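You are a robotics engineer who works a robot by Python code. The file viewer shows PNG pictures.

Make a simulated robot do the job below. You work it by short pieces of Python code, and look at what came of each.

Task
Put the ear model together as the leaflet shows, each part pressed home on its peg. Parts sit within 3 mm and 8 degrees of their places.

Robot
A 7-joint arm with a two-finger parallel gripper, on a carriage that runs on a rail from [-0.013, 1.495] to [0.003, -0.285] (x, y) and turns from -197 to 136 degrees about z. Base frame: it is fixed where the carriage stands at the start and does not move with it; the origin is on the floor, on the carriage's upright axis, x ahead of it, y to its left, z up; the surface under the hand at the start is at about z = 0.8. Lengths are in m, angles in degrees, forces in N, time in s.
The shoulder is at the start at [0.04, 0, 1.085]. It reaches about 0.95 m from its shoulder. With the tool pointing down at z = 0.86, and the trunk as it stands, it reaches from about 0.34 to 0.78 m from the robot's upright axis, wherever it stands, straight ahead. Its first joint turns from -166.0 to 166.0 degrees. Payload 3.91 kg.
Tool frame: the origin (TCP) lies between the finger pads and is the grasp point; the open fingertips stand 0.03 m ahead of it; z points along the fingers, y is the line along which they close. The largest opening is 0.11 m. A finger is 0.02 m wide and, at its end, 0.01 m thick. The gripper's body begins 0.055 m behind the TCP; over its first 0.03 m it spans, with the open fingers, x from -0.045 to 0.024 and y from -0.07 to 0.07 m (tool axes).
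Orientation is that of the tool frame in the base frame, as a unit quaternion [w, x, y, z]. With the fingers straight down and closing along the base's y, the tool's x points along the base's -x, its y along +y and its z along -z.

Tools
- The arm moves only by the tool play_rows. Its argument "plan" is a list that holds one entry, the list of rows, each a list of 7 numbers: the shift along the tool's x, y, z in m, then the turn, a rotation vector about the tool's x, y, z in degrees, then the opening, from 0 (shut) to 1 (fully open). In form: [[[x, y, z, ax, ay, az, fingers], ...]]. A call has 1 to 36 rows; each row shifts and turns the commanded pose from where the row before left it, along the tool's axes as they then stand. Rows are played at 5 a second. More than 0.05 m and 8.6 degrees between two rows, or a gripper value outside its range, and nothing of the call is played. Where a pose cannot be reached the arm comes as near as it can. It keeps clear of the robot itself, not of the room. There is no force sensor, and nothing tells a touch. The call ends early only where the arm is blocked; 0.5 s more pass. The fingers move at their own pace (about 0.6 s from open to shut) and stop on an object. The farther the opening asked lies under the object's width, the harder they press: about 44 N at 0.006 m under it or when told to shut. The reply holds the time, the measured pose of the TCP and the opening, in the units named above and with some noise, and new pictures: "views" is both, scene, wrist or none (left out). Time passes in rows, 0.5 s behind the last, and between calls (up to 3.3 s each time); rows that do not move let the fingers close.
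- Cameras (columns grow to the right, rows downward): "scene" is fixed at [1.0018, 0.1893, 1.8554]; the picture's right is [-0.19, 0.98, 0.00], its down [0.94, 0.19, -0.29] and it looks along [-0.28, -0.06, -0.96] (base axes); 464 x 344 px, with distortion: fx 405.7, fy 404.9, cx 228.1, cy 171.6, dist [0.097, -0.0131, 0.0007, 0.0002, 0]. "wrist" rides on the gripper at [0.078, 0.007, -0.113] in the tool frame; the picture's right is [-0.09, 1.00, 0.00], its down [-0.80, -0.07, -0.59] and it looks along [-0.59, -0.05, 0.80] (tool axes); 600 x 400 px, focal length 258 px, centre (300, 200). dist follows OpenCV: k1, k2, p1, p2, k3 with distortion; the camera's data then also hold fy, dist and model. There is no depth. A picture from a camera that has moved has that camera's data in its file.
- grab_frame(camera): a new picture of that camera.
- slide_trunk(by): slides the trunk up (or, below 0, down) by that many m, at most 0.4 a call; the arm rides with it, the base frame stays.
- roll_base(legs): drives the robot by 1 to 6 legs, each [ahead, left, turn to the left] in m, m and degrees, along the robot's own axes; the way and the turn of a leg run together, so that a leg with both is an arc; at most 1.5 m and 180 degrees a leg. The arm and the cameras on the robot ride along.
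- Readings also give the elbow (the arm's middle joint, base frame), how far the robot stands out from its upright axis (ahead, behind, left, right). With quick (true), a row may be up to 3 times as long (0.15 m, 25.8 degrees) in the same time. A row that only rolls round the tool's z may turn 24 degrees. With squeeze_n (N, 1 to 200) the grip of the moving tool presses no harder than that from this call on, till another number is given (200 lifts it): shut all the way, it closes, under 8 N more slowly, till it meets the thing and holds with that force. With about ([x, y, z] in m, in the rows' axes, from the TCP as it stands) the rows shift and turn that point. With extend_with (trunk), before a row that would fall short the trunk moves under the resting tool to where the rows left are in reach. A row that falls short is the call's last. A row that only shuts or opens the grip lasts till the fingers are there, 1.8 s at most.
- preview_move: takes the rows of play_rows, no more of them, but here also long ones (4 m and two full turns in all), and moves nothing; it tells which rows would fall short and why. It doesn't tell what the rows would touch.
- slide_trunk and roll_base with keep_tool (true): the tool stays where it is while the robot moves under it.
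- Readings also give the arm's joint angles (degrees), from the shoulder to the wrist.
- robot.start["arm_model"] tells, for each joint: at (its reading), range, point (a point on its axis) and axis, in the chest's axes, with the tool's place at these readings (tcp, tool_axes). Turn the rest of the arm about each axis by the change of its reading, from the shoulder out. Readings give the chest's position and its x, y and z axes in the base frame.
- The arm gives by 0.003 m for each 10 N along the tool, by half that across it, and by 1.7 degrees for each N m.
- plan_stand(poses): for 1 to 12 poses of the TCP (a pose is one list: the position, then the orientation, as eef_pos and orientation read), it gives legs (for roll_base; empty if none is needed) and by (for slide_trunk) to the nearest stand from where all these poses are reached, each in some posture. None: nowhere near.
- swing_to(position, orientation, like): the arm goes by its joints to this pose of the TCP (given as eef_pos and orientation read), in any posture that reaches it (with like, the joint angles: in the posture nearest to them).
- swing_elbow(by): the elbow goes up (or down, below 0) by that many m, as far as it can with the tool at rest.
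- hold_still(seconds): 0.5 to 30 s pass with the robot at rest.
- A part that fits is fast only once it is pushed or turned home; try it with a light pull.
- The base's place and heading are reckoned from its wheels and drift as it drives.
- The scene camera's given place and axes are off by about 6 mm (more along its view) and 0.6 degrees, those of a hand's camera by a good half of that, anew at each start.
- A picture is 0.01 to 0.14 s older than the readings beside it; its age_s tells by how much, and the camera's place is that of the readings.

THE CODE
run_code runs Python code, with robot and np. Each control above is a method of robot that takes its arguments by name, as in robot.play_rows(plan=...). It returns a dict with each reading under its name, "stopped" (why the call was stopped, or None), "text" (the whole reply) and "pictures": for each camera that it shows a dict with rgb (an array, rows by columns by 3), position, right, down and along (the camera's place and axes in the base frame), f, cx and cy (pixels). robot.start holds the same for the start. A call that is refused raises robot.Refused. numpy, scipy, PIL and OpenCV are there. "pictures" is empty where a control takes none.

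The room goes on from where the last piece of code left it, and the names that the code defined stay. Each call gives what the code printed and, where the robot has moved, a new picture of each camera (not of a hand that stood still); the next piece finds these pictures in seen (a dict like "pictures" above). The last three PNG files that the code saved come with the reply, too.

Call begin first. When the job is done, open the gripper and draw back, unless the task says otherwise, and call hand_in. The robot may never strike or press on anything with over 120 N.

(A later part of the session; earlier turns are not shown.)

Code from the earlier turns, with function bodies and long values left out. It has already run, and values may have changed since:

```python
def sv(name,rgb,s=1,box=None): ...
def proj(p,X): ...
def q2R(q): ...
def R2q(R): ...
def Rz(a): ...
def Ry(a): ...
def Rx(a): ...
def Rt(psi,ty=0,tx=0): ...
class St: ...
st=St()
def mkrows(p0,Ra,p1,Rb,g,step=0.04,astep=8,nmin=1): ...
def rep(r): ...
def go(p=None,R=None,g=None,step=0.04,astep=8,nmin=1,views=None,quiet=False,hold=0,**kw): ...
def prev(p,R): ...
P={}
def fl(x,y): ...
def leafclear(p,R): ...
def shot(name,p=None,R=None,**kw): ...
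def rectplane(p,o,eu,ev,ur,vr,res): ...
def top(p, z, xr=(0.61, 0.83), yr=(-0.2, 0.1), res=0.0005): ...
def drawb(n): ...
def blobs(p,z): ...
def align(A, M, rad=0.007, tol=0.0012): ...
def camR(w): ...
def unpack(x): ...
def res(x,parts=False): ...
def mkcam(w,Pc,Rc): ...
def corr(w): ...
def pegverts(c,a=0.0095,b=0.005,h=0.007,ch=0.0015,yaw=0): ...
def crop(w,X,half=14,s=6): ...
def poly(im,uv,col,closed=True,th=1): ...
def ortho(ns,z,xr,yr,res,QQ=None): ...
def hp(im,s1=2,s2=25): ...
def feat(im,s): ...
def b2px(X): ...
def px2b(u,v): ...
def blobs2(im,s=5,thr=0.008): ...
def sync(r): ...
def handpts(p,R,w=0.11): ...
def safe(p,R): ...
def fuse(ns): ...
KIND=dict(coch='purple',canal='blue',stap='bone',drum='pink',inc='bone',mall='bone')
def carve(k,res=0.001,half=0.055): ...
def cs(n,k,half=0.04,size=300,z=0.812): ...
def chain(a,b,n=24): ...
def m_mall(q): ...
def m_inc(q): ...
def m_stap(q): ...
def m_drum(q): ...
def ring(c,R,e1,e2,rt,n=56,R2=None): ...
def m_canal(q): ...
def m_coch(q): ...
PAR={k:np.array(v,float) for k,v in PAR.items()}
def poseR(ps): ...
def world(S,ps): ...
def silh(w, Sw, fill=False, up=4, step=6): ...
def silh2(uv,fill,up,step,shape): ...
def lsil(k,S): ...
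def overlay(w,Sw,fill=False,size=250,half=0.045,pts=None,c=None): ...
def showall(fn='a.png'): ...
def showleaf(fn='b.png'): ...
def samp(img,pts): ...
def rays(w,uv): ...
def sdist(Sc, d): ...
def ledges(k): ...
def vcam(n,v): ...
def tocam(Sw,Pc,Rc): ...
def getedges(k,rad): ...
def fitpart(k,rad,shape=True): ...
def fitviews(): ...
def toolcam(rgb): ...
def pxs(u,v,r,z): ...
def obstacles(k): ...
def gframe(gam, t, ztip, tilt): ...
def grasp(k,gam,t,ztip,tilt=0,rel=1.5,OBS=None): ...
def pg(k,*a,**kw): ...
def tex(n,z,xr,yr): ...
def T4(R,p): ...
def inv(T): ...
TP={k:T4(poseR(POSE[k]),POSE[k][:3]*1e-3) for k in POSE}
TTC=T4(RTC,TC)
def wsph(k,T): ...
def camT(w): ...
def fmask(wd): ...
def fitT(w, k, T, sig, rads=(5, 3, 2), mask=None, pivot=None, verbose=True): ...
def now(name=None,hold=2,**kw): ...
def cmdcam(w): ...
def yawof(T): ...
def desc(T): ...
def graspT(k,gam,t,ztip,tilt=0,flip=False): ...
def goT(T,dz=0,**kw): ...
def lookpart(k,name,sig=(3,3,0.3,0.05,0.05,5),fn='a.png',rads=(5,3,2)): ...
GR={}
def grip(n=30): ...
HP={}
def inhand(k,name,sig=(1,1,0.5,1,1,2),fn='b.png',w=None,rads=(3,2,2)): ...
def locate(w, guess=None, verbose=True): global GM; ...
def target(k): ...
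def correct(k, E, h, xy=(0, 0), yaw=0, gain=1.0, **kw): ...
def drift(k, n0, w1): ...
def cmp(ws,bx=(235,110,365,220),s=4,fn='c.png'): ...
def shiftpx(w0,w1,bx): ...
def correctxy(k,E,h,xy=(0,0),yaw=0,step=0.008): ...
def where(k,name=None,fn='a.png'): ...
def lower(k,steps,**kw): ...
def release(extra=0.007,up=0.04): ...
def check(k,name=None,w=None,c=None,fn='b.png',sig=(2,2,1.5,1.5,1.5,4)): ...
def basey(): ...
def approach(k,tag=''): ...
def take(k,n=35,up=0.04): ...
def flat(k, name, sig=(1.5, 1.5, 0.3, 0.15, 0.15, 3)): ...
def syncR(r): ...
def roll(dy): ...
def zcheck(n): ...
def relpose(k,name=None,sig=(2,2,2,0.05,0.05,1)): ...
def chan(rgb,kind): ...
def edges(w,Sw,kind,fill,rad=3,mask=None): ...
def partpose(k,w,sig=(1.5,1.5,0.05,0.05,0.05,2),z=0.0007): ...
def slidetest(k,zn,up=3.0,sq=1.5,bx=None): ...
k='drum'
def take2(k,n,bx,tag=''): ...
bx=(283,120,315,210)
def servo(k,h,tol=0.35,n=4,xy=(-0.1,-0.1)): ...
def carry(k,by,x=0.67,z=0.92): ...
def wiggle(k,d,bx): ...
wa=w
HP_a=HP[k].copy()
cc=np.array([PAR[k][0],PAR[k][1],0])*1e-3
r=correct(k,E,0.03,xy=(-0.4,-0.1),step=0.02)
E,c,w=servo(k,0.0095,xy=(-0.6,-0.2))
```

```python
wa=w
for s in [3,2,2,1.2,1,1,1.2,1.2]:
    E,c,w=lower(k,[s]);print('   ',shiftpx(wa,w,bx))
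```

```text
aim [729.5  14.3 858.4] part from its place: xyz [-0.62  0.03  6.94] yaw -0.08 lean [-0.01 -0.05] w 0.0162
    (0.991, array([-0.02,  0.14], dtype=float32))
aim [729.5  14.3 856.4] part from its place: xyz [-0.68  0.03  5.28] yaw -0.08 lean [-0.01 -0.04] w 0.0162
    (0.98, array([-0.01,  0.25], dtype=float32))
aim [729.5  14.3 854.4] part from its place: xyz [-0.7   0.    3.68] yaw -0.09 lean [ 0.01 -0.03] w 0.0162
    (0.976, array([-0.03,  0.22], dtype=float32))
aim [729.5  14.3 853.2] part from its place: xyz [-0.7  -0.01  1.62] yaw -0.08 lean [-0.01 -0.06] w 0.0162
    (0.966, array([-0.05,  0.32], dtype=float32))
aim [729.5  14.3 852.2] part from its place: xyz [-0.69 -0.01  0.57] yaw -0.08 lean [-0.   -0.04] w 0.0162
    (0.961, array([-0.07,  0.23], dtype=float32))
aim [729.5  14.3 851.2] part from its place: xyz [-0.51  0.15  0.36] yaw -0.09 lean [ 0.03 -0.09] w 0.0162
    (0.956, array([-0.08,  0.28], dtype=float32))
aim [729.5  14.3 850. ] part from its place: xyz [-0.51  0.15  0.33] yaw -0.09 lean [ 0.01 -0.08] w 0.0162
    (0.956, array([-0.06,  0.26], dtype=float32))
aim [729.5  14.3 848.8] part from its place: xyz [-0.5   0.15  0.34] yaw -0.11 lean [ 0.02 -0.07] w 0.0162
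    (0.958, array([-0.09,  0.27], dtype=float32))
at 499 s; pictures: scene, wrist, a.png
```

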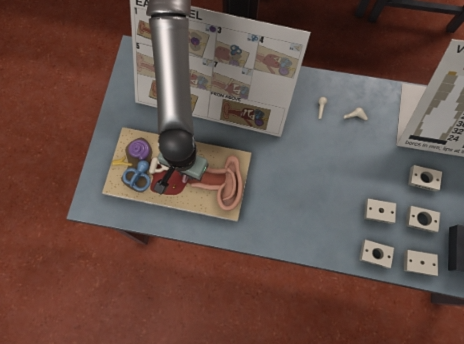

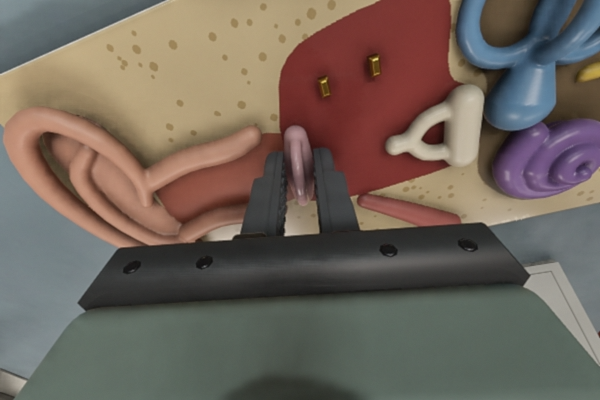

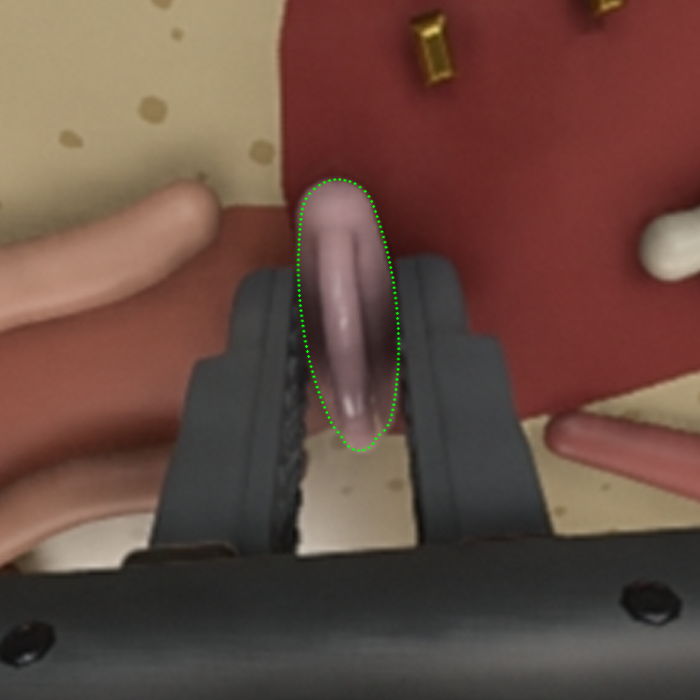

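```python
go(np.r_[st.p[:2]+[0.00015,0.00015],0.8517],step=0.002,quiet=True);E,c,w=where(k);wa=w
E,c,w=wiggle(k,[0,1.1],bx)
```

```text
aim [729.7  14.5 851.7] part from its place: xyz [-0.51  0.15  0.34] yaw -0.11 lean [ 0.   -0.06] w 0.0162
aim [729.7  15.6 851.7] part from its place: xyz [-0.51  0.16  0.35] yaw -0.16 lean [-0.05  0.1 ] w 0.0162
    (0.994, array([ 0.03, -0.01], dtype=float32))
aim [729.7  13.4 851.7] part from its place: xyz [-0.51  0.14  0.34] yaw -0.15 lean [ 0.05 -0.02] w 0.0162
    (0.997, array([-0.02, -0.01], dtype=float32))
aim [729.7  14.5 851.7] part from its place: xyz [-0.5   0.13  0.35] yaw -0.18 lean [0.01 0.1 ] w 0.0162
    (0.994, array([-0., -0.], dtype=float32))
at 503 s; pictures: scene, wrist, a.png
```

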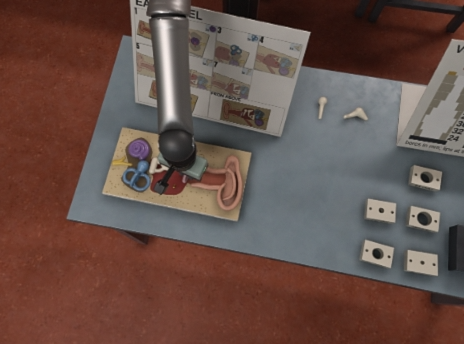

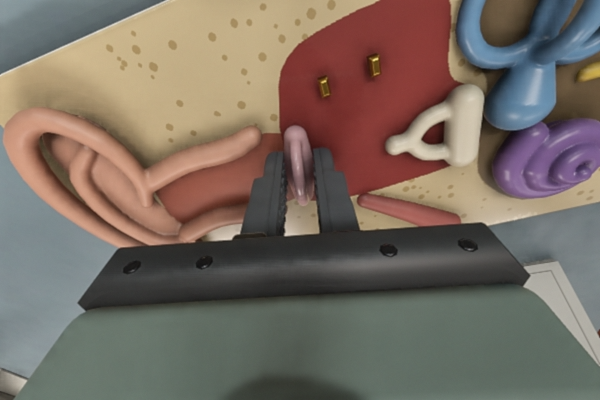

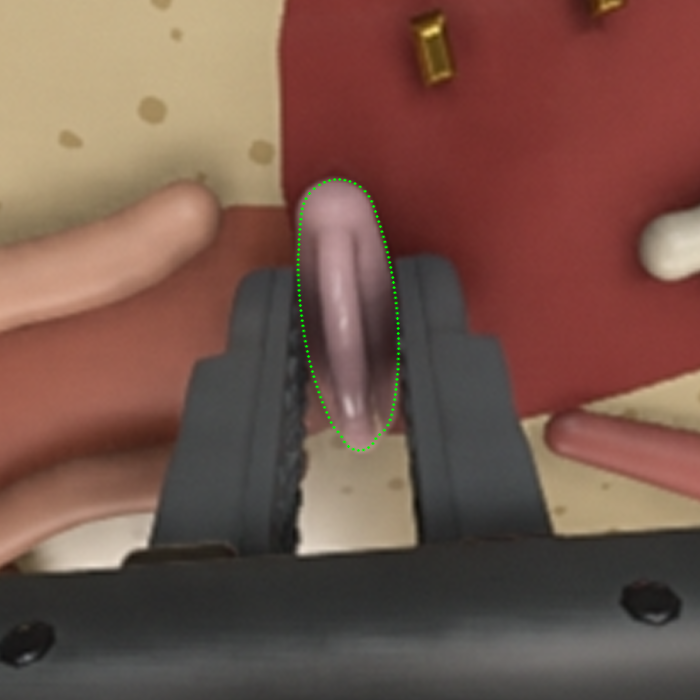

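```python
release(0.008,0.06)
w=now('drum_done',quiet=True);KIND['drum']='pink2';Ea,c,e=partpose(k,w,z=0.0004);print('drum',desc(Ea))
sv('b.png',overlay(c,wsph(k,target(k)@Ea),True,600,0.06,e))
k='inc'
for gam in (52,53,54): pg(k,gam,-3,1.0,-5)
GR[k]=graspT(k,53,-3,0.2,tilt=-5);G,Wd=GR[k];Tg=TP[k]@G;print(desc(Tg),Wd,safe(Tg[:3,3],Tg[:3,:3]))
go([0.66,basey(),0.94],Rt(84),g=(Wd+0.022)/0.11)
roll(0.41-basey())
go([0.52,0.42,0.93]);goT(Tg,0.045)
TP[k],c=lookpart(k,'inc_h',sig=(5,5,0.3,0.05,0.05,5),rads=(7,4,2));zcheck('inc_h')
```

```text
t 504.4 pos [0.7315 0.0151 0.8513] err mm [ 1.8  0.6 -0.4] rot err [ 0.11 -0.29  0.25] w 0.0241 J [9.5, 72.9, 24.3, 53.5, -27.3, 58.0, -154.3] stop None
t 506.6 pos [0.7304 0.0152 0.9117] err mm [ 0.7  0.7 -0. ] rot err [ 0.12 -0.17  0.25] w 0.0241 J [10.3, 67.0, 25.4, 55.6, -26.3, 61.9, -154.4] stop None
drum xyz [-0.24  0.01  0.41] yaw 1.38 lean [0. 0.]
inc (52, -3, 1.0, -5) W 27.9 cone 15.3 clear 4.7 edge [ 0. 30.] cont [[2.4, 2.4], [10.0, 10.0]] tip [ 1.3 -3.2  1.9]
inc (53, -3, 1.0, -5) W 27.6 cone 15.4 clear 4.3 edge [ 0. 31.] cont [[2.4, 2.4], [10.0, 10.0]] tip [ 1.4 -3.1  1.9]
inc (54, -3, 1.0, -5) W 27.4 cone 0.0 clear 4.0 edge [ 0. 18.] cont [[2.4, 2.4], [-10.0, 10.0]] tip [ 1.5 -3.   1.9]
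xyz [457.34 439.87 831.76] yaw -96.31 lean [-4.96  0.55] 0.027559378819553282 (np.float64(0.057), np.float64(0.801))
t 510.1 pos [0.6612 0.0087 0.9401] err mm [1.2 0.4 0.1] rot err [ 0.15 -0.17 -0.  ] w 0.0502 J [4.9, 51.5, 8.7, 78.7, -8.7, 50.3, -78.1] stop None
base [-0.0023, 0.4042, 0.0] elbow [0.3578, 0.3865, 1.342] [-0.583, 0.007]
t 513.5 pos [0.657  0.4151 0.9395] err mm [ 0.   0.  -0.3] rot err [0. 0. 0.] w 0.0502 J [4.9, 51.5, 8.7, 78.7, -8.7, 50.3, -78.1] stop None
t 515.4 pos [0.5219 0.4197 0.9297] err mm [ 1.9 -0.3 -0.3] rot err [0.01 0.16 0.  ] w 0.0502 J [5.8, 37.4, 8.8, 110.3, -9.6, 32.9, -75.0] stop None
t 516.5 pos [0.4585 0.4383 0.8762] err mm [ 1.2 -1.6 -0.6] rot err [-0.22 -0.13  0.38] w 0.0502 J [8.2, 39.6, 11.5, 122.3, -8.0, 18.2, -75.4] stop None
t 517.1 pos [0.4588 0.438  0.8764] err mm [ 1.5 -1.9 -0.4] rot err [-0.3  -0.05  0.38] w 0.0502 J [8.2, 39.5, 11.5, 122.2, -8.0, 18.4, -75.5] stop None
inc n 143 med 0.14 shift [-1.45  1.37  0.07 -0.01  0.   -0.06] sd [0.05 0.12 0.21 0.05 0.05 0.12]
xyz [454.25 441.04 800.87] yaw 120.63 lean [-0.01  0.  ]
z reading-aim -0.4  camdata-aim 0.2
at 517 s; pictures: scene, wrist, b.png, a.png
```

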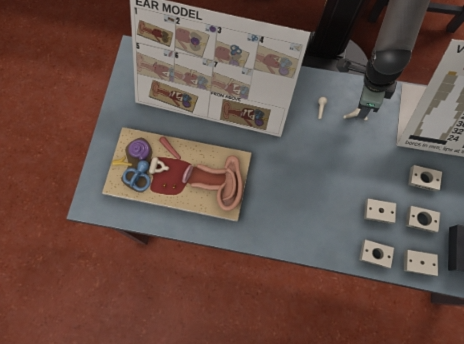

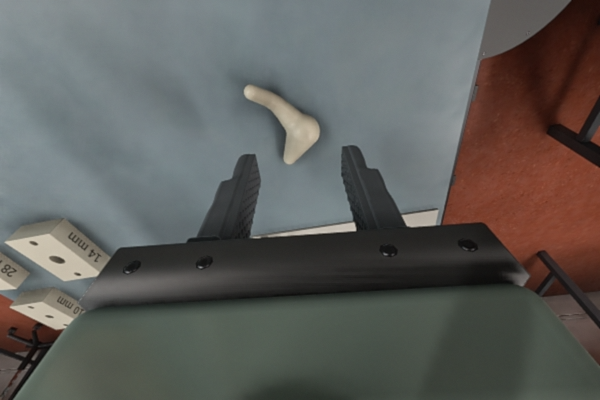

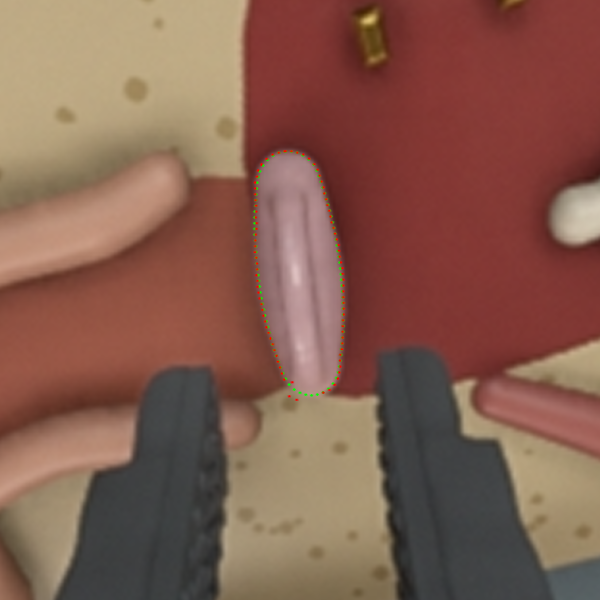

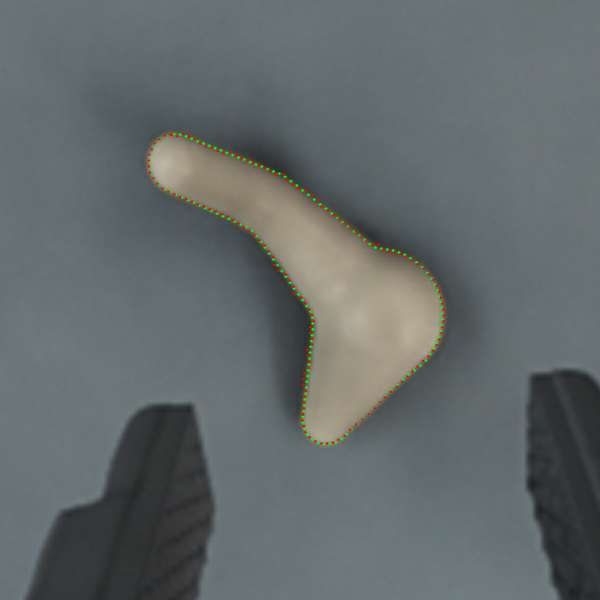

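```python
GR[k]=graspT(k,54,-2.7,0.3,tilt=-5);pg(k,54,-2.7,1.1,-5)
c=approach(k);zcheck('inc_h2');zcheck('inc_h3')
```

```text
inc (54, -2.7, 1.1, -5) W 27.4 cone 0.0 clear 3.7 edge [ 0. 30.] cont [[2.1, 2.1], [-10.0, 10.0]] tip [ 1.3 -2.8  2. ]
t 518.8 pos [0.4574 0.4405 0.8434] err mm [ 1.6 -0.5 -0.5] rot err [-0.13 -0.08 -0.23] w 0.0502 J [6.9, 44.1, 10.2, 121.4, -9.1, 14.5, -75.0] stop None
inc n 163 med 0.13 shift [-0.03 -0.79 -0.12 -0.01 -0.    0.45] sd [0.05 0.12 0.19 0.05 0.05 0.12]
xyz [454.22 440.24 800.75] yaw 121.08 lean [-0.02  0.  ]
t 520.5 pos [0.457  0.4403 0.8313] err mm [ 1.2  0.1 -0.5] rot err [-0.12 -0.1  -0.04] w 0.0502 J [6.6, 45.9, 9.8, 120.9, -9.6, 13.3, -75.2] stop None
inc n 169 med 0.14 shift [-0.2  -0.72 -0.2  -0.01 -0.    0.21] sd [0.05 0.12 0.18 0.05 0.05 0.12]
xyz [454.02 439.52 800.55] yaw 121.30 lean [-0.03 -0.  ]
hand in part frame xyz [-0.34 -1.84 31.26] yaw 143.78 lean [2.81 3.99] 
wanted             xyz [-0.85 -1.31 31.06] yaw 144.00 lean [2.94 4.04]
z reading-aim -0.5  camdata-aim 1.1
z reading-aim -0.5  camdata-aim 0.8
at 521 s; pictures: scene, wrist, a.png
```

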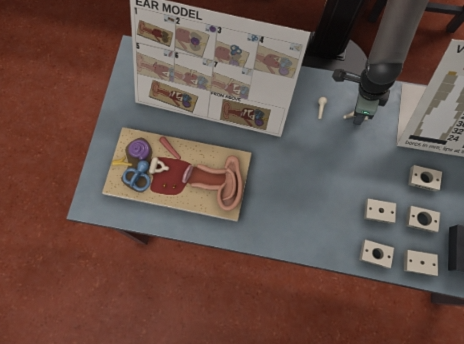

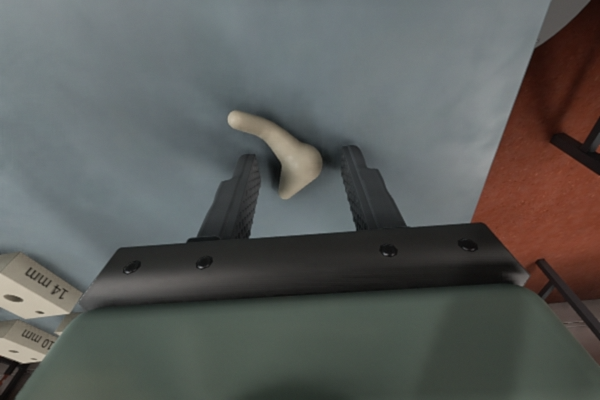

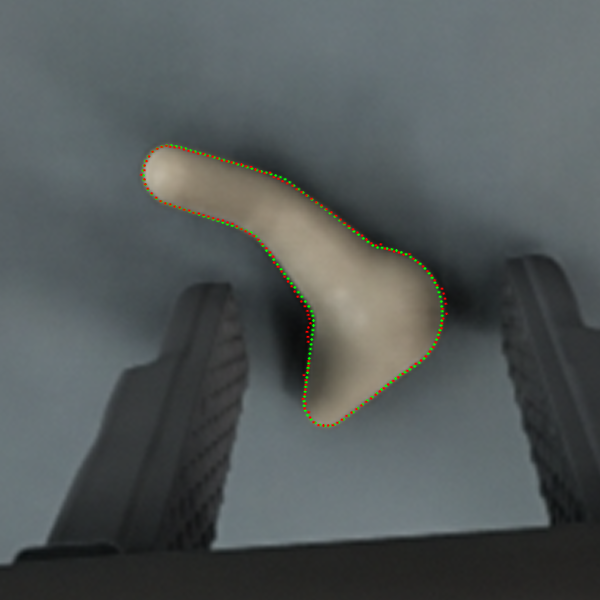

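```python
bx=(235,110,320,195)
take2(k,18,bx)
```

```text
t 522.7 pos [0.4566 0.4402 0.8314] err mm [ 0.8 -0.  -0.4] rot err [-0.19  0.15 -0.11] w 0.0259 J [6.6, 45.9, 9.8, 121.0, -9.7, 13.3, -75.1] stop None
t 523.4 pos [0.4566 0.4402 0.8314] err mm [ 0.8 -0.  -0.4] rot err [-0.19  0.15 -0.11] w 0.0259 J [6.6, 45.9, 9.8, 121.0, -9.7, 13.3, -75.1] stop None
inc n 126 med 0.12 shift [-0.05 -0.   -0.24 -0.06 -0.05  0.19] sd [0.08 0.14 0.22 0.2  0.28 0.19]
xyz [453.97 439.52 800.31] yaw 121.48 lean [-0.09 -0.05]
xyz [-0.41 -1.89 31.5 ] yaw 143.59 lean [2.82 4.06]
t 525.0 pos [0.457  0.4405 0.8352] err mm [ 1.2  0.3 -0.6] rot err [-0.11  0.06 -0.11] w 0.0259 J [6.9, 45.4, 10.0, 121.1, -9.7, 13.6, -75.2] stop None
(0.964, array([ 0.05, -0.21], dtype=float32))
t 528.7 pos [0.457  0.4405 0.8352] err mm [ 1.2  0.3 -0.6] rot err [-0.11  0.06 -0.11] w 0.0259 J [6.9, 45.4, 10.0, 121.1, -9.7, 13.6, -75.2] stop None
(0.996, array([-0.  ,  0.02], dtype=float32))
at 529 s; pictures: scene, wrist, a.png, c.png
```

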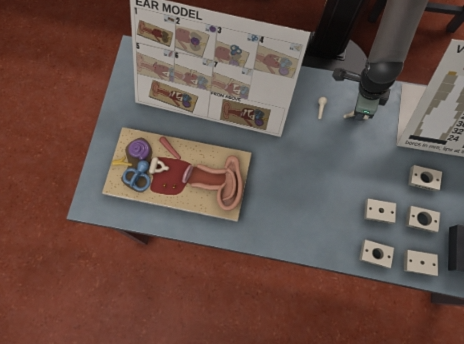

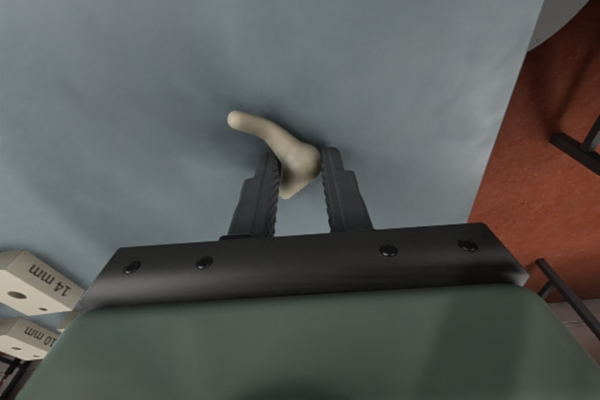

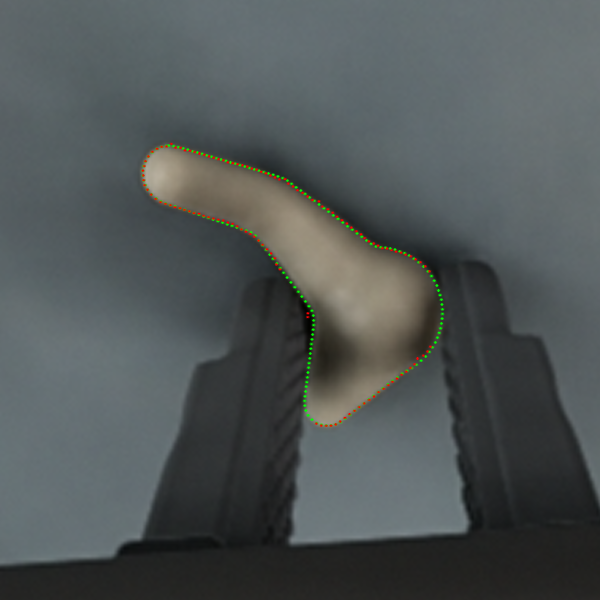

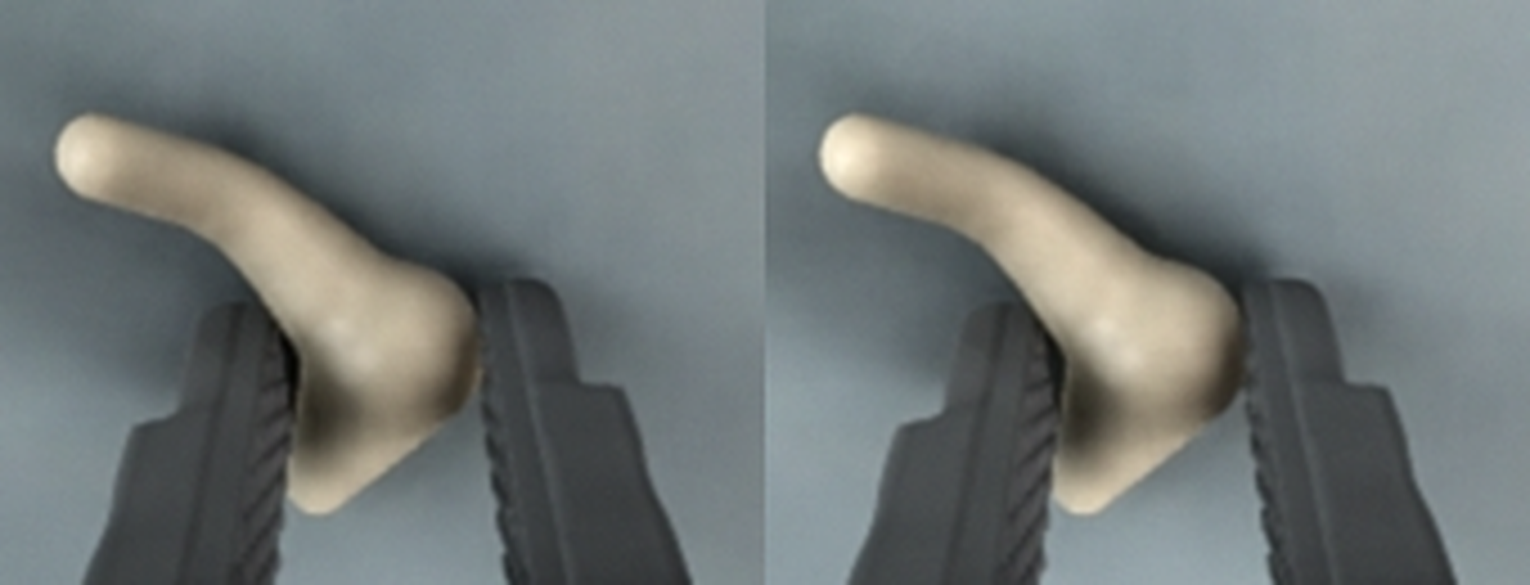

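```python
E,c,w=carry(k,-0.02)
r=go([0.74,st.p[1],0.90],step=0.02);print(r['elbow'])
E,c,w=where(k)
r=correct(k,E,0.04,xy=(-0.2,0.05),step=0.012);print(r['elbow'])
E,c,w=where(k);locate(w)
```

```text
xyz [771.29 -37.19 850.82] yaw 143.59 lean [2.82 4.06]
t 536.8 pos [0.6712 0.4385 0.9203] err mm [ 1.2 -1.7  0.3] rot err [ 0.25 -0.04  0.27] w 0.0257 J [-15.9, 55.0, -20.3, 78.2, 19.0, 46.1, 28.0] stop None
base [0.0017, -0.0175, 0.2] elbow [0.3633, 0.0625, 1.3254] [-0.583, 0.007]
t 540.2 pos [0.6755 0.016  0.9196] err mm [ 0.   0.  -0.2] rot err [0. 0. 0.] w 0.0257 J [-15.9, 55.0, -20.3, 78.2, 19.0, 46.1, 27.9] stop None
aim [675.5  16.  919.8] part from its place: xyz [-96.22  55.29  68.67] yaw 0.39 lean [0.17 0.02] w 0.0257
t 542.8 pos [0.7382 0.0174 0.9004] err mm [-1.8  1.4  0.4] rot err [ 0.11 -0.04  0.  ] w 0.0257 J [-12.5, 66.5, -20.0, 57.0, 18.7, 55.3, 30.8] stop None
[0.3979, 0.053, 1.2562]
aim [740.  16. 900.] part from its place: xyz [-32.35  55.46  48.57] yaw 0.39 lean [0.18 0.03] w 0.0257
t 545.2 pos [ 0.7714 -0.0388  0.8913] err mm [-0.7  0.5 -0.1] rot err [ 0.2   0.01 -0.19] w 0.0257 J [-5.5, 74.0, -19.7, 41.9, 18.4, 62.2, 29.2] stop None
[0.4179, 0.0066, 1.2102]
aim [772.1 -39.3 891.4] part from its place: xyz [ 0.22  0.04 40.68] yaw -0.14 lean [0.17 0.14] w 0.0257
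located with 66 of 68 med px 0.04 sd [0.09 0.06 0.04 0.29 0.46 0.13] vs data mm [1.1 1.3 0.5]
at 546 s; pictures: scene, wrist, a.png
```

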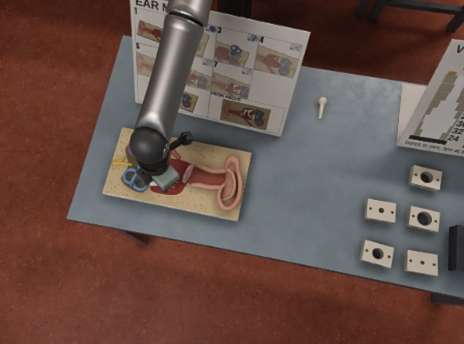

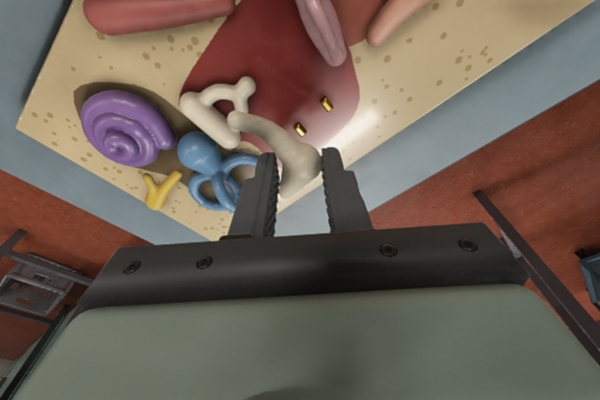

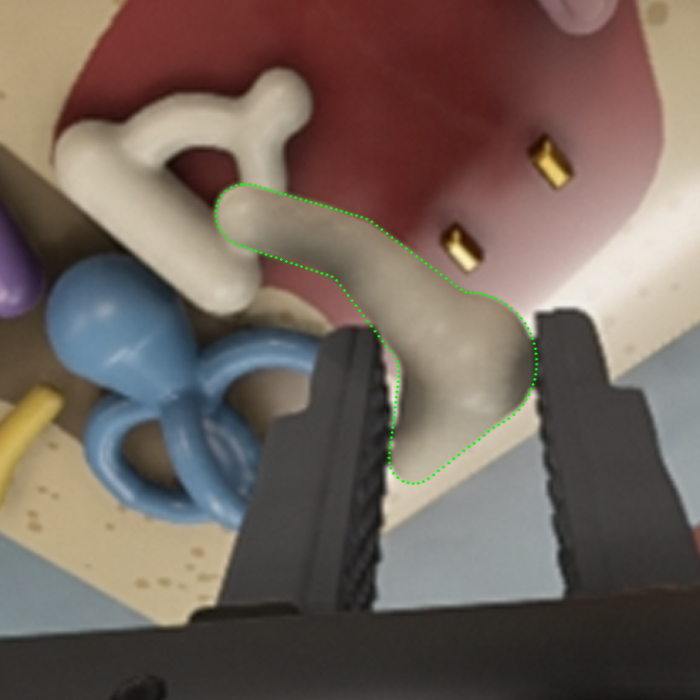

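```python
correctxy(k,E,0.02,xy=(-0.2,0.05));print(st.last['elbow'])
E,c,w=servo(k,0.0095,xy=(-0.2,0.05));print(st.last['elbow'])
KIND[k]='bone2';H=inhand(k,None,w=w,sig=(1,1,0.1,0.3,0.3,2));print(desc(inv(HP[k])))
```

```text
[0.4174, 0.0058, 1.1941]
aim [771.7 -39.3 870.8] part from its place: xyz [ 0.05 -0.19 19.34] yaw -0.13 lean [0.17 0.12] w 0.0257
aim [771.5 -39.1 860.9] part from its place: xyz [ 0.01 -0.2  10.22] yaw -0.13 lean [0.16 0.11] w 0.0257
[0.4188, 0.0082, 1.1891]
inc n 67 med 0.14 shift [ 0.01  0.13  0.01 -0.04  0.02  0.07] sd [0.18 0.11 0.1  0.3  0.29 0.28]
in hand xyz [-0.44 -2.05 31.49] yaw 143.52 lean [2.78 4.08] | world xyz [771.81 -36.97 829.44] yaw 0.05 lean [0.08 0.15]
xyz [-0.41 -1.89 31.5 ] yaw 143.59 lean [2.82 4.06]
at 549 s; pictures: scene, wrist, a.png, b.png
```

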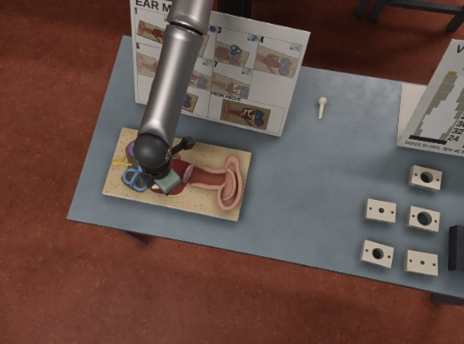

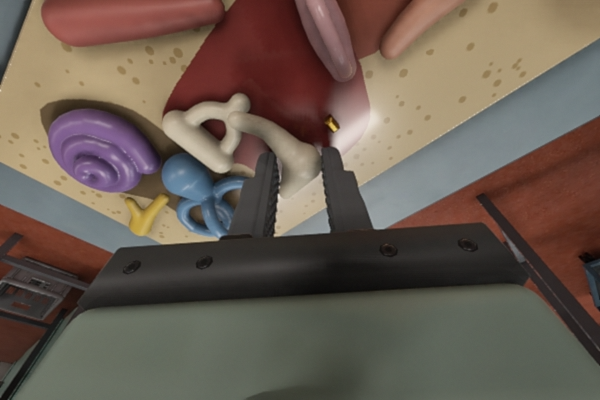

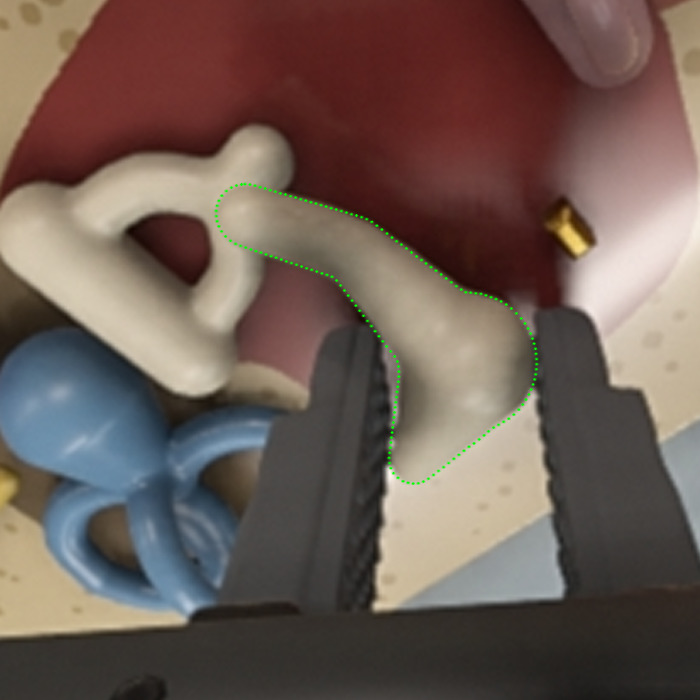

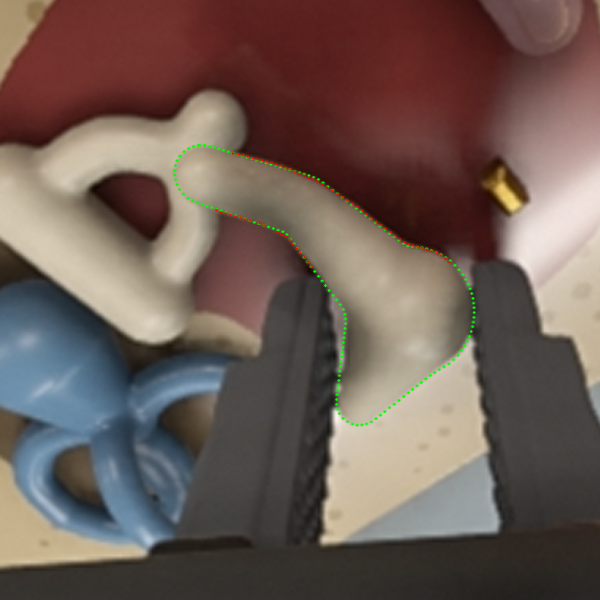

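```python
wa=w;bx=(255,122,315,190)
for s in [3,2,2,1.5,1,1,1]:
    E,c,w=lower(k,[s]);print('   ',shiftpx(wa,w,bx))
print(st.last['elbow'])
```

```text
aim [771.5 -39.1 857.9] part from its place: xyz [-0.06 -0.19  7.31] yaw -0.13 lean [0.18 0.13] w 0.0257
    (0.955, array([0.04, 0.14], dtype=float32))
aim [771.5 -39.1 855.9] part from its place: xyz [-0.21 -0.2   5.12] yaw -0.12 lean [0.18 0.13] w 0.0257
    (0.92, array([-0.03,  0.19], dtype=float32))
aim [771.5 -39.1 853.9] part from its place: xyz [-0.2  -0.19  3.02] yaw -0.12 lean [0.17 0.11] w 0.0257
    (0.885, array([-0.07,  0.27], dtype=float32))
aim [771.5 -39.1 852.4] part from its place: xyz [-0.21 -0.19  1.99] yaw -0.12 lean [0.17 0.1 ] w 0.0257
    (0.87, array([-0.14,  0.32], dtype=float32))
aim [771.5 -39.1 851.4] part from its place: xyz [-0.21 -0.18  0.96] yaw -0.12 lean [0.17 0.11] w 0.0257
    (0.857, array([-0.03,  0.55], dtype=float32))
aim [771.5 -39.1 850.4] part from its place: xyz [-0.44  0.03  0.85] yaw -0.12 lean [0.07 0.16] w 0.0257
    (0.848, array([-0.06,  0.56], dtype=float32))
aim [771.5 -39.1 849.4] part from its place: xyz [-0.44  0.03  0.86] yaw -0.13 lean [0.07 0.12] w 0.0257
    (0.847, array([-0.05,  0.59], dtype=float32))
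[0.4168, 0.0036, 1.18]
at 557 s; pictures: scene, wrist, a.png
```

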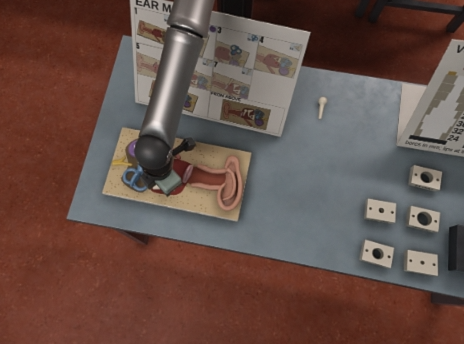

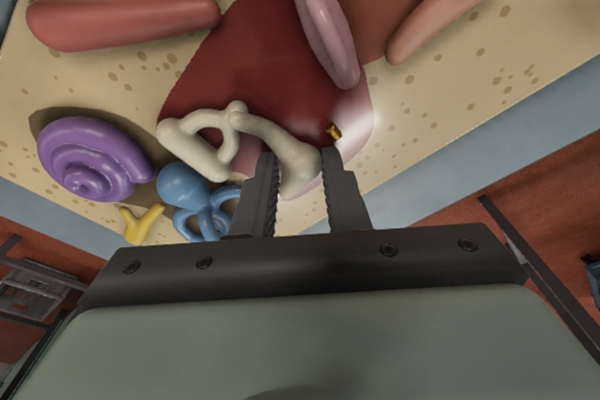

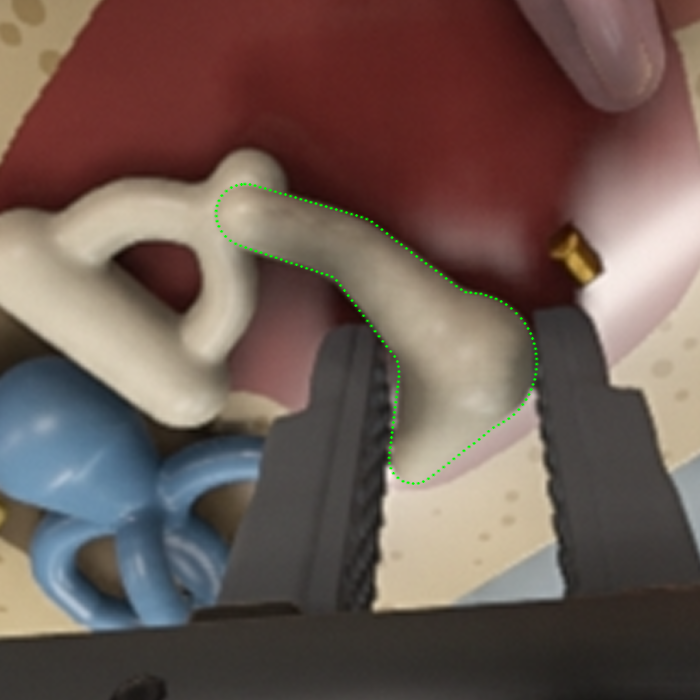

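```python
E,c,w=lower(k,[1])
go(np.r_[st.p[:2]+[-0.0002,0.0002],0.8511],step=0.002,quiet=True);E,c,w=where(k);wa=w
E,c,w=wiggle(k,[0,1.1],bx)
```

```text
aim [771.5 -39.1 848.4] part from its place: xyz [-0.42  0.03  0.84] yaw -0.13 lean [0.07 0.11] w 0.0257
aim [771.3 -38.9 851.1] part from its place: xyz [-0.43  0.03  0.85] yaw -0.14 lean [0.07 0.11] w 0.0257
aim [771.3 -37.8 851.1] part from its place: xyz [-0.43  0.03  0.85] yaw -0.15 lean [0.03 0.07] w 0.0257
    (0.998, array([-0.04,  0.  ], dtype=float32))
aim [771.3 -40.  851.1] part from its place: xyz [-0.44  0.02  0.86] yaw -0.14 lean [0.11 0.14] w 0.0257
    (0.997, array([-0.01, -0.02], dtype=float32))
aim [771.3 -38.9 851.1] part from its place: xyz [-0.44  0.02  0.85] yaw -0.15 lean [0.1  0.12] w 0.0257
    (0.997, array([-0.05, -0.03], dtype=float32))
at 563 s; pictures: scene, wrist, a.png
```

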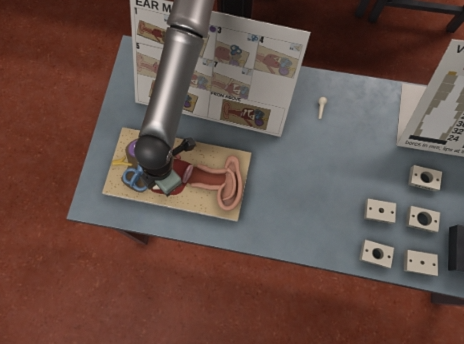

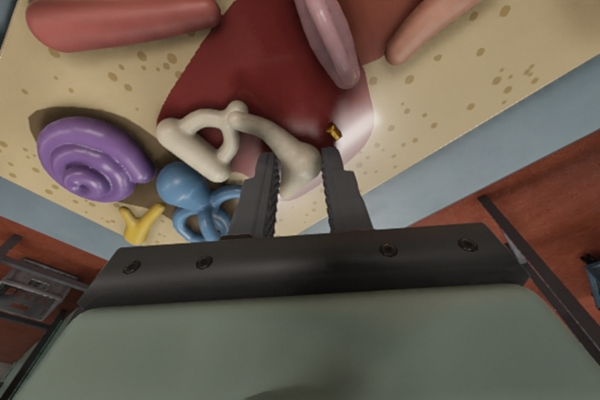

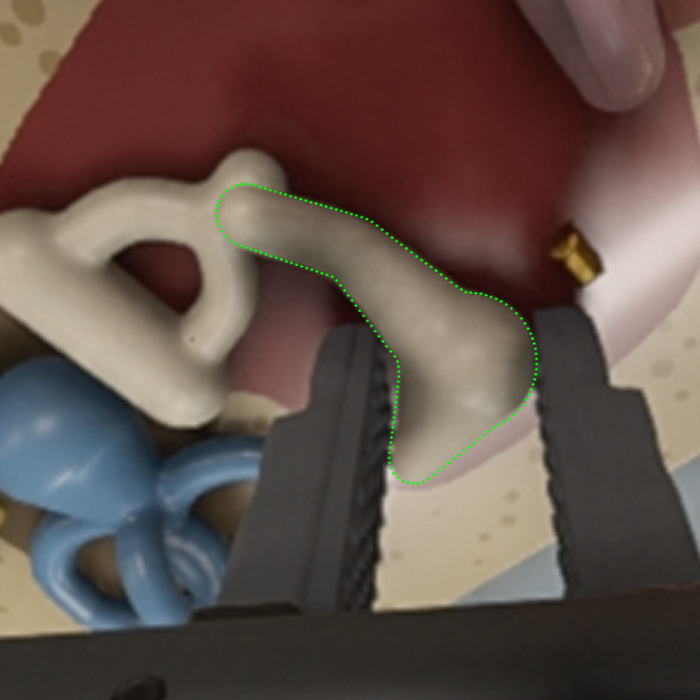

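```python
release(0.0062,0.05);print(st.last['elbow'])
w=now('inc_done',quiet=True);Ea,c,e=partpose(k,w,z=0.0008);print('inc',desc(Ea))
sv('b.png',overlay(c,wsph(k,target(k)@Ea),False,600,0.06,e))
k='mall'
for gam in (171,173,175):
    for t in (-1,0,1): pg(k,gam,t,0.5)
GR[k]=graspT(k,173,0,-0.1);G,Wd=GR[k];Tg=TP[k]@G;print(desc(Tg),Wd)
go([0.66,basey(),0.94],Rt(-60),g=(Wd+0.018)/0.11)
go(None,Tg[:3,:3]);print(safe(Tg[:3,3],Tg[:3,:3]))
roll(0.37-basey())
go([0.52,0.36,0.93]);goT(Tg,0.04)
TP[k],c=lookpart(k,'mall_h',sig=(5,5,0.3,0.05,0.05,5),rads=(7,4,2));zcheck('mall_h')
```

```text
t 564.0 pos [ 0.7714 -0.0384  0.852 ] err mm [0.1 0.5 0.9] rot err [-0.02  0.08 -0.2 ] w 0.032 J [-5.1, 78.0, -19.2, 40.1, 18.5, 59.8, 29.6] stop None
t 566.1 pos [ 0.7698 -0.0374  0.9026] err mm [-1.5  1.5  1.5] rot err [0.19 0.02 0.03] w 0.032 J [-5.6, 72.8, -19.4, 42.7, 17.8, 62.5, 29.3] stop None
[0.4107, 0.0081, 1.2161]
inc xyz [0.22 0.42 0.8 ] yaw 0.54 lean [-0.   -0.01]
mall (171, -1, 0.5) W 66.1 cone 1.7 clear 0.9 edge [0. 0.] cont [[-0.9, -0.9], [1.0, 1.0]] tip [-20.7   4.3   0.5]
mall (171, 0, 0.5) W 66.1 cone 1.7 clear 1.9 edge [0. 0.] cont [[-1.9, -1.9], [0.0, 0.0]] tip [-20.9   3.3   0.5]
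mall (171, 1, 0.5) W 66.1 cone 1.7 clear 2.9 edge [0. 0.] cont [[-2.9, -2.9], [-1.0, -1.0]] tip [-21.    2.3   0.5]
mall (173, -1, 0.5) W 66.0 cone 3.2 clear 2.8 edge [0. 0.] cont [[-2.6, -2.6], [1.0, 1.0]] tip [-20.8   3.6   0.5]
mall (173, 0, 0.5) W 66.0 cone 3.2 clear 3.8 edge [0. 0.] cont [[-3.6, -3.6], [0.0, 0.0]] tip [-20.9   2.6   0.5]
mall (173, 1, 0.5) W 66.0 cone 3.2 clear 3.5 edge [0. 0.] cont [[-4.6, -4.6], [-1.0, -1.0]] tip [-21.    1.6   0.5]
mall (175, -1, 0.5) W 65.9 cone 4.7 clear 4.6 edge [0. 0.] cont [[-4.4, -4.4], [1.0, 1.0]] tip [-20.8   2.8   0.5]
mall (175, 0, 0.5) W 65.9 cone 4.7 clear 4.9 edge [0. 0.] cont [[-5.4, -5.4], [0.0, 0.0]] tip [-20.9   1.8   0.5]
mall (175, 1, 0.5) W 65.9 cone 4.7 clear 4.0 edge [0. 0.] cont [[-6.4, -6.4], [-1.0, -1.0]] tip [-21.    0.8   0.5]
xyz [462.38 339.38 830.7 ] yaw 94.34 lean [-0.  0.] 0.0660205579946549
t 568.0 pos [ 0.66   -0.0177  0.9402] err mm [ 0.  -0.2  0.2] rot err [ 0.03 -0.41  0.16] w 0.0841 J [-14.3, 53.2, -24.0, 79.4, 24.4, 52.2, 44.2] stop None
t 569.2 pos [ 0.6586 -0.0176  0.9421] err mm [-1.4 -0.1  2.1] rot err [ 0.01 -0.32 -0.2 ] w 0.0841 J [-17.5, 54.5, -29.4, 79.3, 29.6, 53.7, 67.1] stop None
(np.float64(0.025), np.float64(0.801))
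base [-0.0022, 0.359, 0.1] elbow [0.3545, 0.4486, 1.3322] [-0.583, 0.007]
t 572.4 pos [0.6554 0.3647 0.9409] err mm [0.  0.  0.5] rot err [ 0. -0. -0.] w 0.0841 J [-17.5, 54.5, -29.4, 79.3, 29.6, 53.6, 66.9] stop None
t 574.1 pos [0.5187 0.3593 0.9296] err mm [-1.3 -0.7 -0.4] rot err [ 0. -0. -0.] w 0.0841 J [-21.3, 40.2, -28.0, 111.1, 30.8, 36.0, 59.5] stop None
t 575.2 pos [0.4614 0.3378 0.8723] err mm [-1.  -1.6  1.6] rot err [ 0.01 -0.32 -0.04] w 0.0841 J [-13.5, 42.0, -20.2, 121.1, 36.8, 22.6, 49.6] stop None
t 575.9 pos [0.4629 0.3371 0.871 ] err mm [ 0.5 -2.3  0.3] rot err [-0.07 -0.25 -0.04] w 0.0841 J [-13.5, 42.0, -20.3, 121.1, 36.7, 22.6, 49.6] stop None
mall n 135 med 0.08 shift [ 0.27  2.19 -0.07 -0.    0.    0.09] sd [0.06 0.11 0.22 0.05 0.05 0.11]
xyz [441.63 339.98 800.73] yaw -168.57 lean [-0.  0.]
z reading-aim 0.3  camdata-aim 1.0
at 576 s; pictures: scene, wrist, b.png, a.png
```

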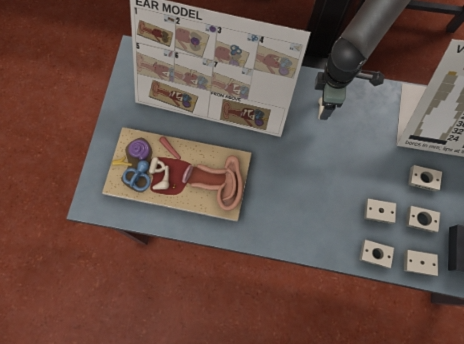

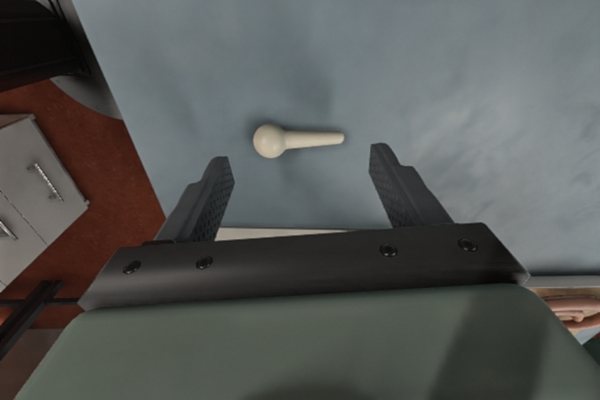

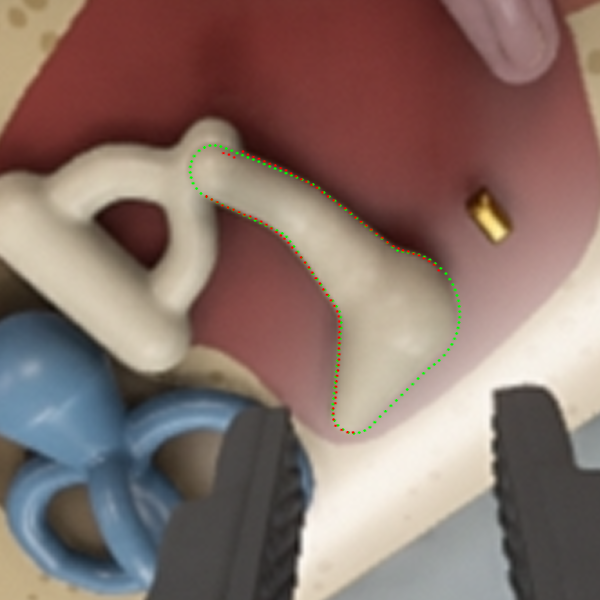

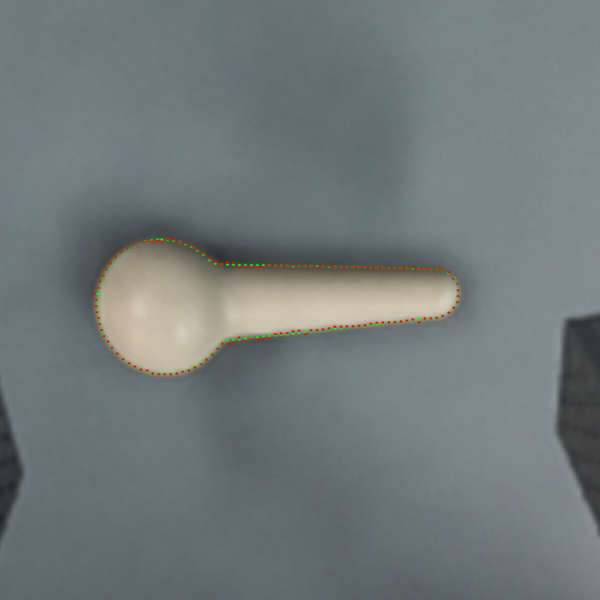

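```python
G0,Wd=graspT(k,173,0.3,0.3)
tipc=G0@np.array([0,0,0.03,1]);Rg=G0[:3,:3]@Rx(1.0);GR[k]=(T4(Rg,tipc[:3]-0.03*Rg[:,2]),Wd)
c=approach(k);zcheck('mall_h2');zcheck('mall_h3')
Hh=inv(TP[k])@camT(c)@inv(TTC);print('fingertips in part frame',(Hh@np.array([[0,0.035,0.03,1],[0,-0.035,0.03,1]]).T).T[:,:3]*1e3)
```

```text
t 577.5 pos [0.4624 0.3397 0.843 ] err mm [-0.7 -2.2 -0. ] rot err [-0.2  -0.12 -0.13] w 0.0841 J [-12.3, 46.1, -18.4, 119.3, 37.9, 21.1, 49.1] stop None
mall n 151 med 0.08 shift [-0.02  0.08 -0.01  0.    0.    0.21] sd [0.06 0.12 0.2  0.05 0.05 0.11]
xyz [441.61 340.06 800.73] yaw -168.37 lean [-0.    0.01]
t 579.2 pos [0.4629 0.3412 0.8324] err mm [-0.2 -0.9  1.4] rot err [-0.2  -0.12 -0.33] w 0.0841 J [-11.5, 47.6, -17.1, 118.8, 38.6, 19.9, 48.6] stop None
mall n 160 med 0.10 shift [-0.41 -0.93 -0.24  0.    0.01  0.  ] sd [0.07 0.13 0.2  0.05 0.05 0.11]
xyz [441.2  339.13 800.49] yaw -168.36 lean [0.   0.01]
hand in part frame xyz [-22.06   1.51  30.54] yaw -97.00 lean [-0.16  0.88] 
wanted             xyz [-21.48   2.34  30.3 ] yaw -97.00 lean [0.12 0.99]
z reading-aim -0.0  camdata-aim -0.1
z reading-aim 1.4  camdata-aim 1.2
fingertips in part frame [[-56.3364   5.8586   0.0152]
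 [ 13.1331  -2.6795   1.0639]]
at 579 s; pictures: scene, wrist, a.png
```

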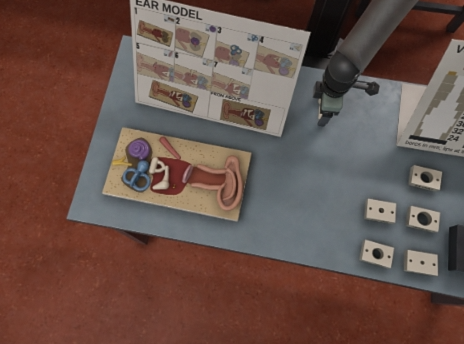

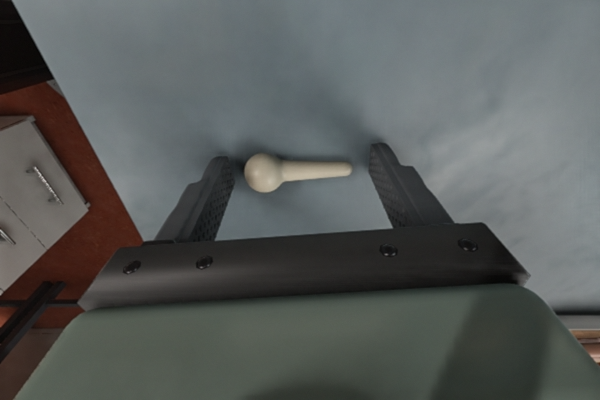

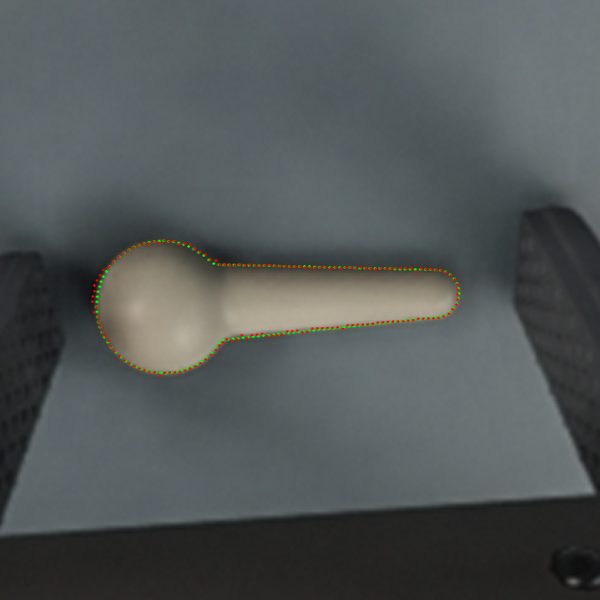

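```python
w0=P['mall_h3'];bx=(242,148,356,198)
for i in range(3):
    go(st.p-[0,0,0.0006],quiet=True);w,c=relpose(k);print('aim %.1f'%(st.p[2]*1e3),'read',w['tcp'],'cam',w['position'],shiftpx(w0,w,bx))
c0=cmdcam(w0);X=TP[k][:3,3]+[0,0,0.005];print('px per mm down',proj(c0,X+[0,0,0.001])-proj(c0,X))
```

```text
aim 830.4 read [0.4628 0.3412 0.8324] cam [0.4657 0.4208 0.9449] (0.997, array([ 0.09, -0.04], dtype=float32))
aim 829.8 read [0.4635 0.3413 0.8301] cam [0.4673 0.4212 0.9435] (0.986, array([-0.2 ,  0.77], dtype=float32))
aim 829.2 read [0.4634 0.3413 0.8298] cam [0.4654 0.4228 0.943 ] (0.984, array([-0.31,  0.99], dtype=float32))
px per mm down [[-0.1888  0.8369]]
at 582 s; pictures: scene, wrist
```

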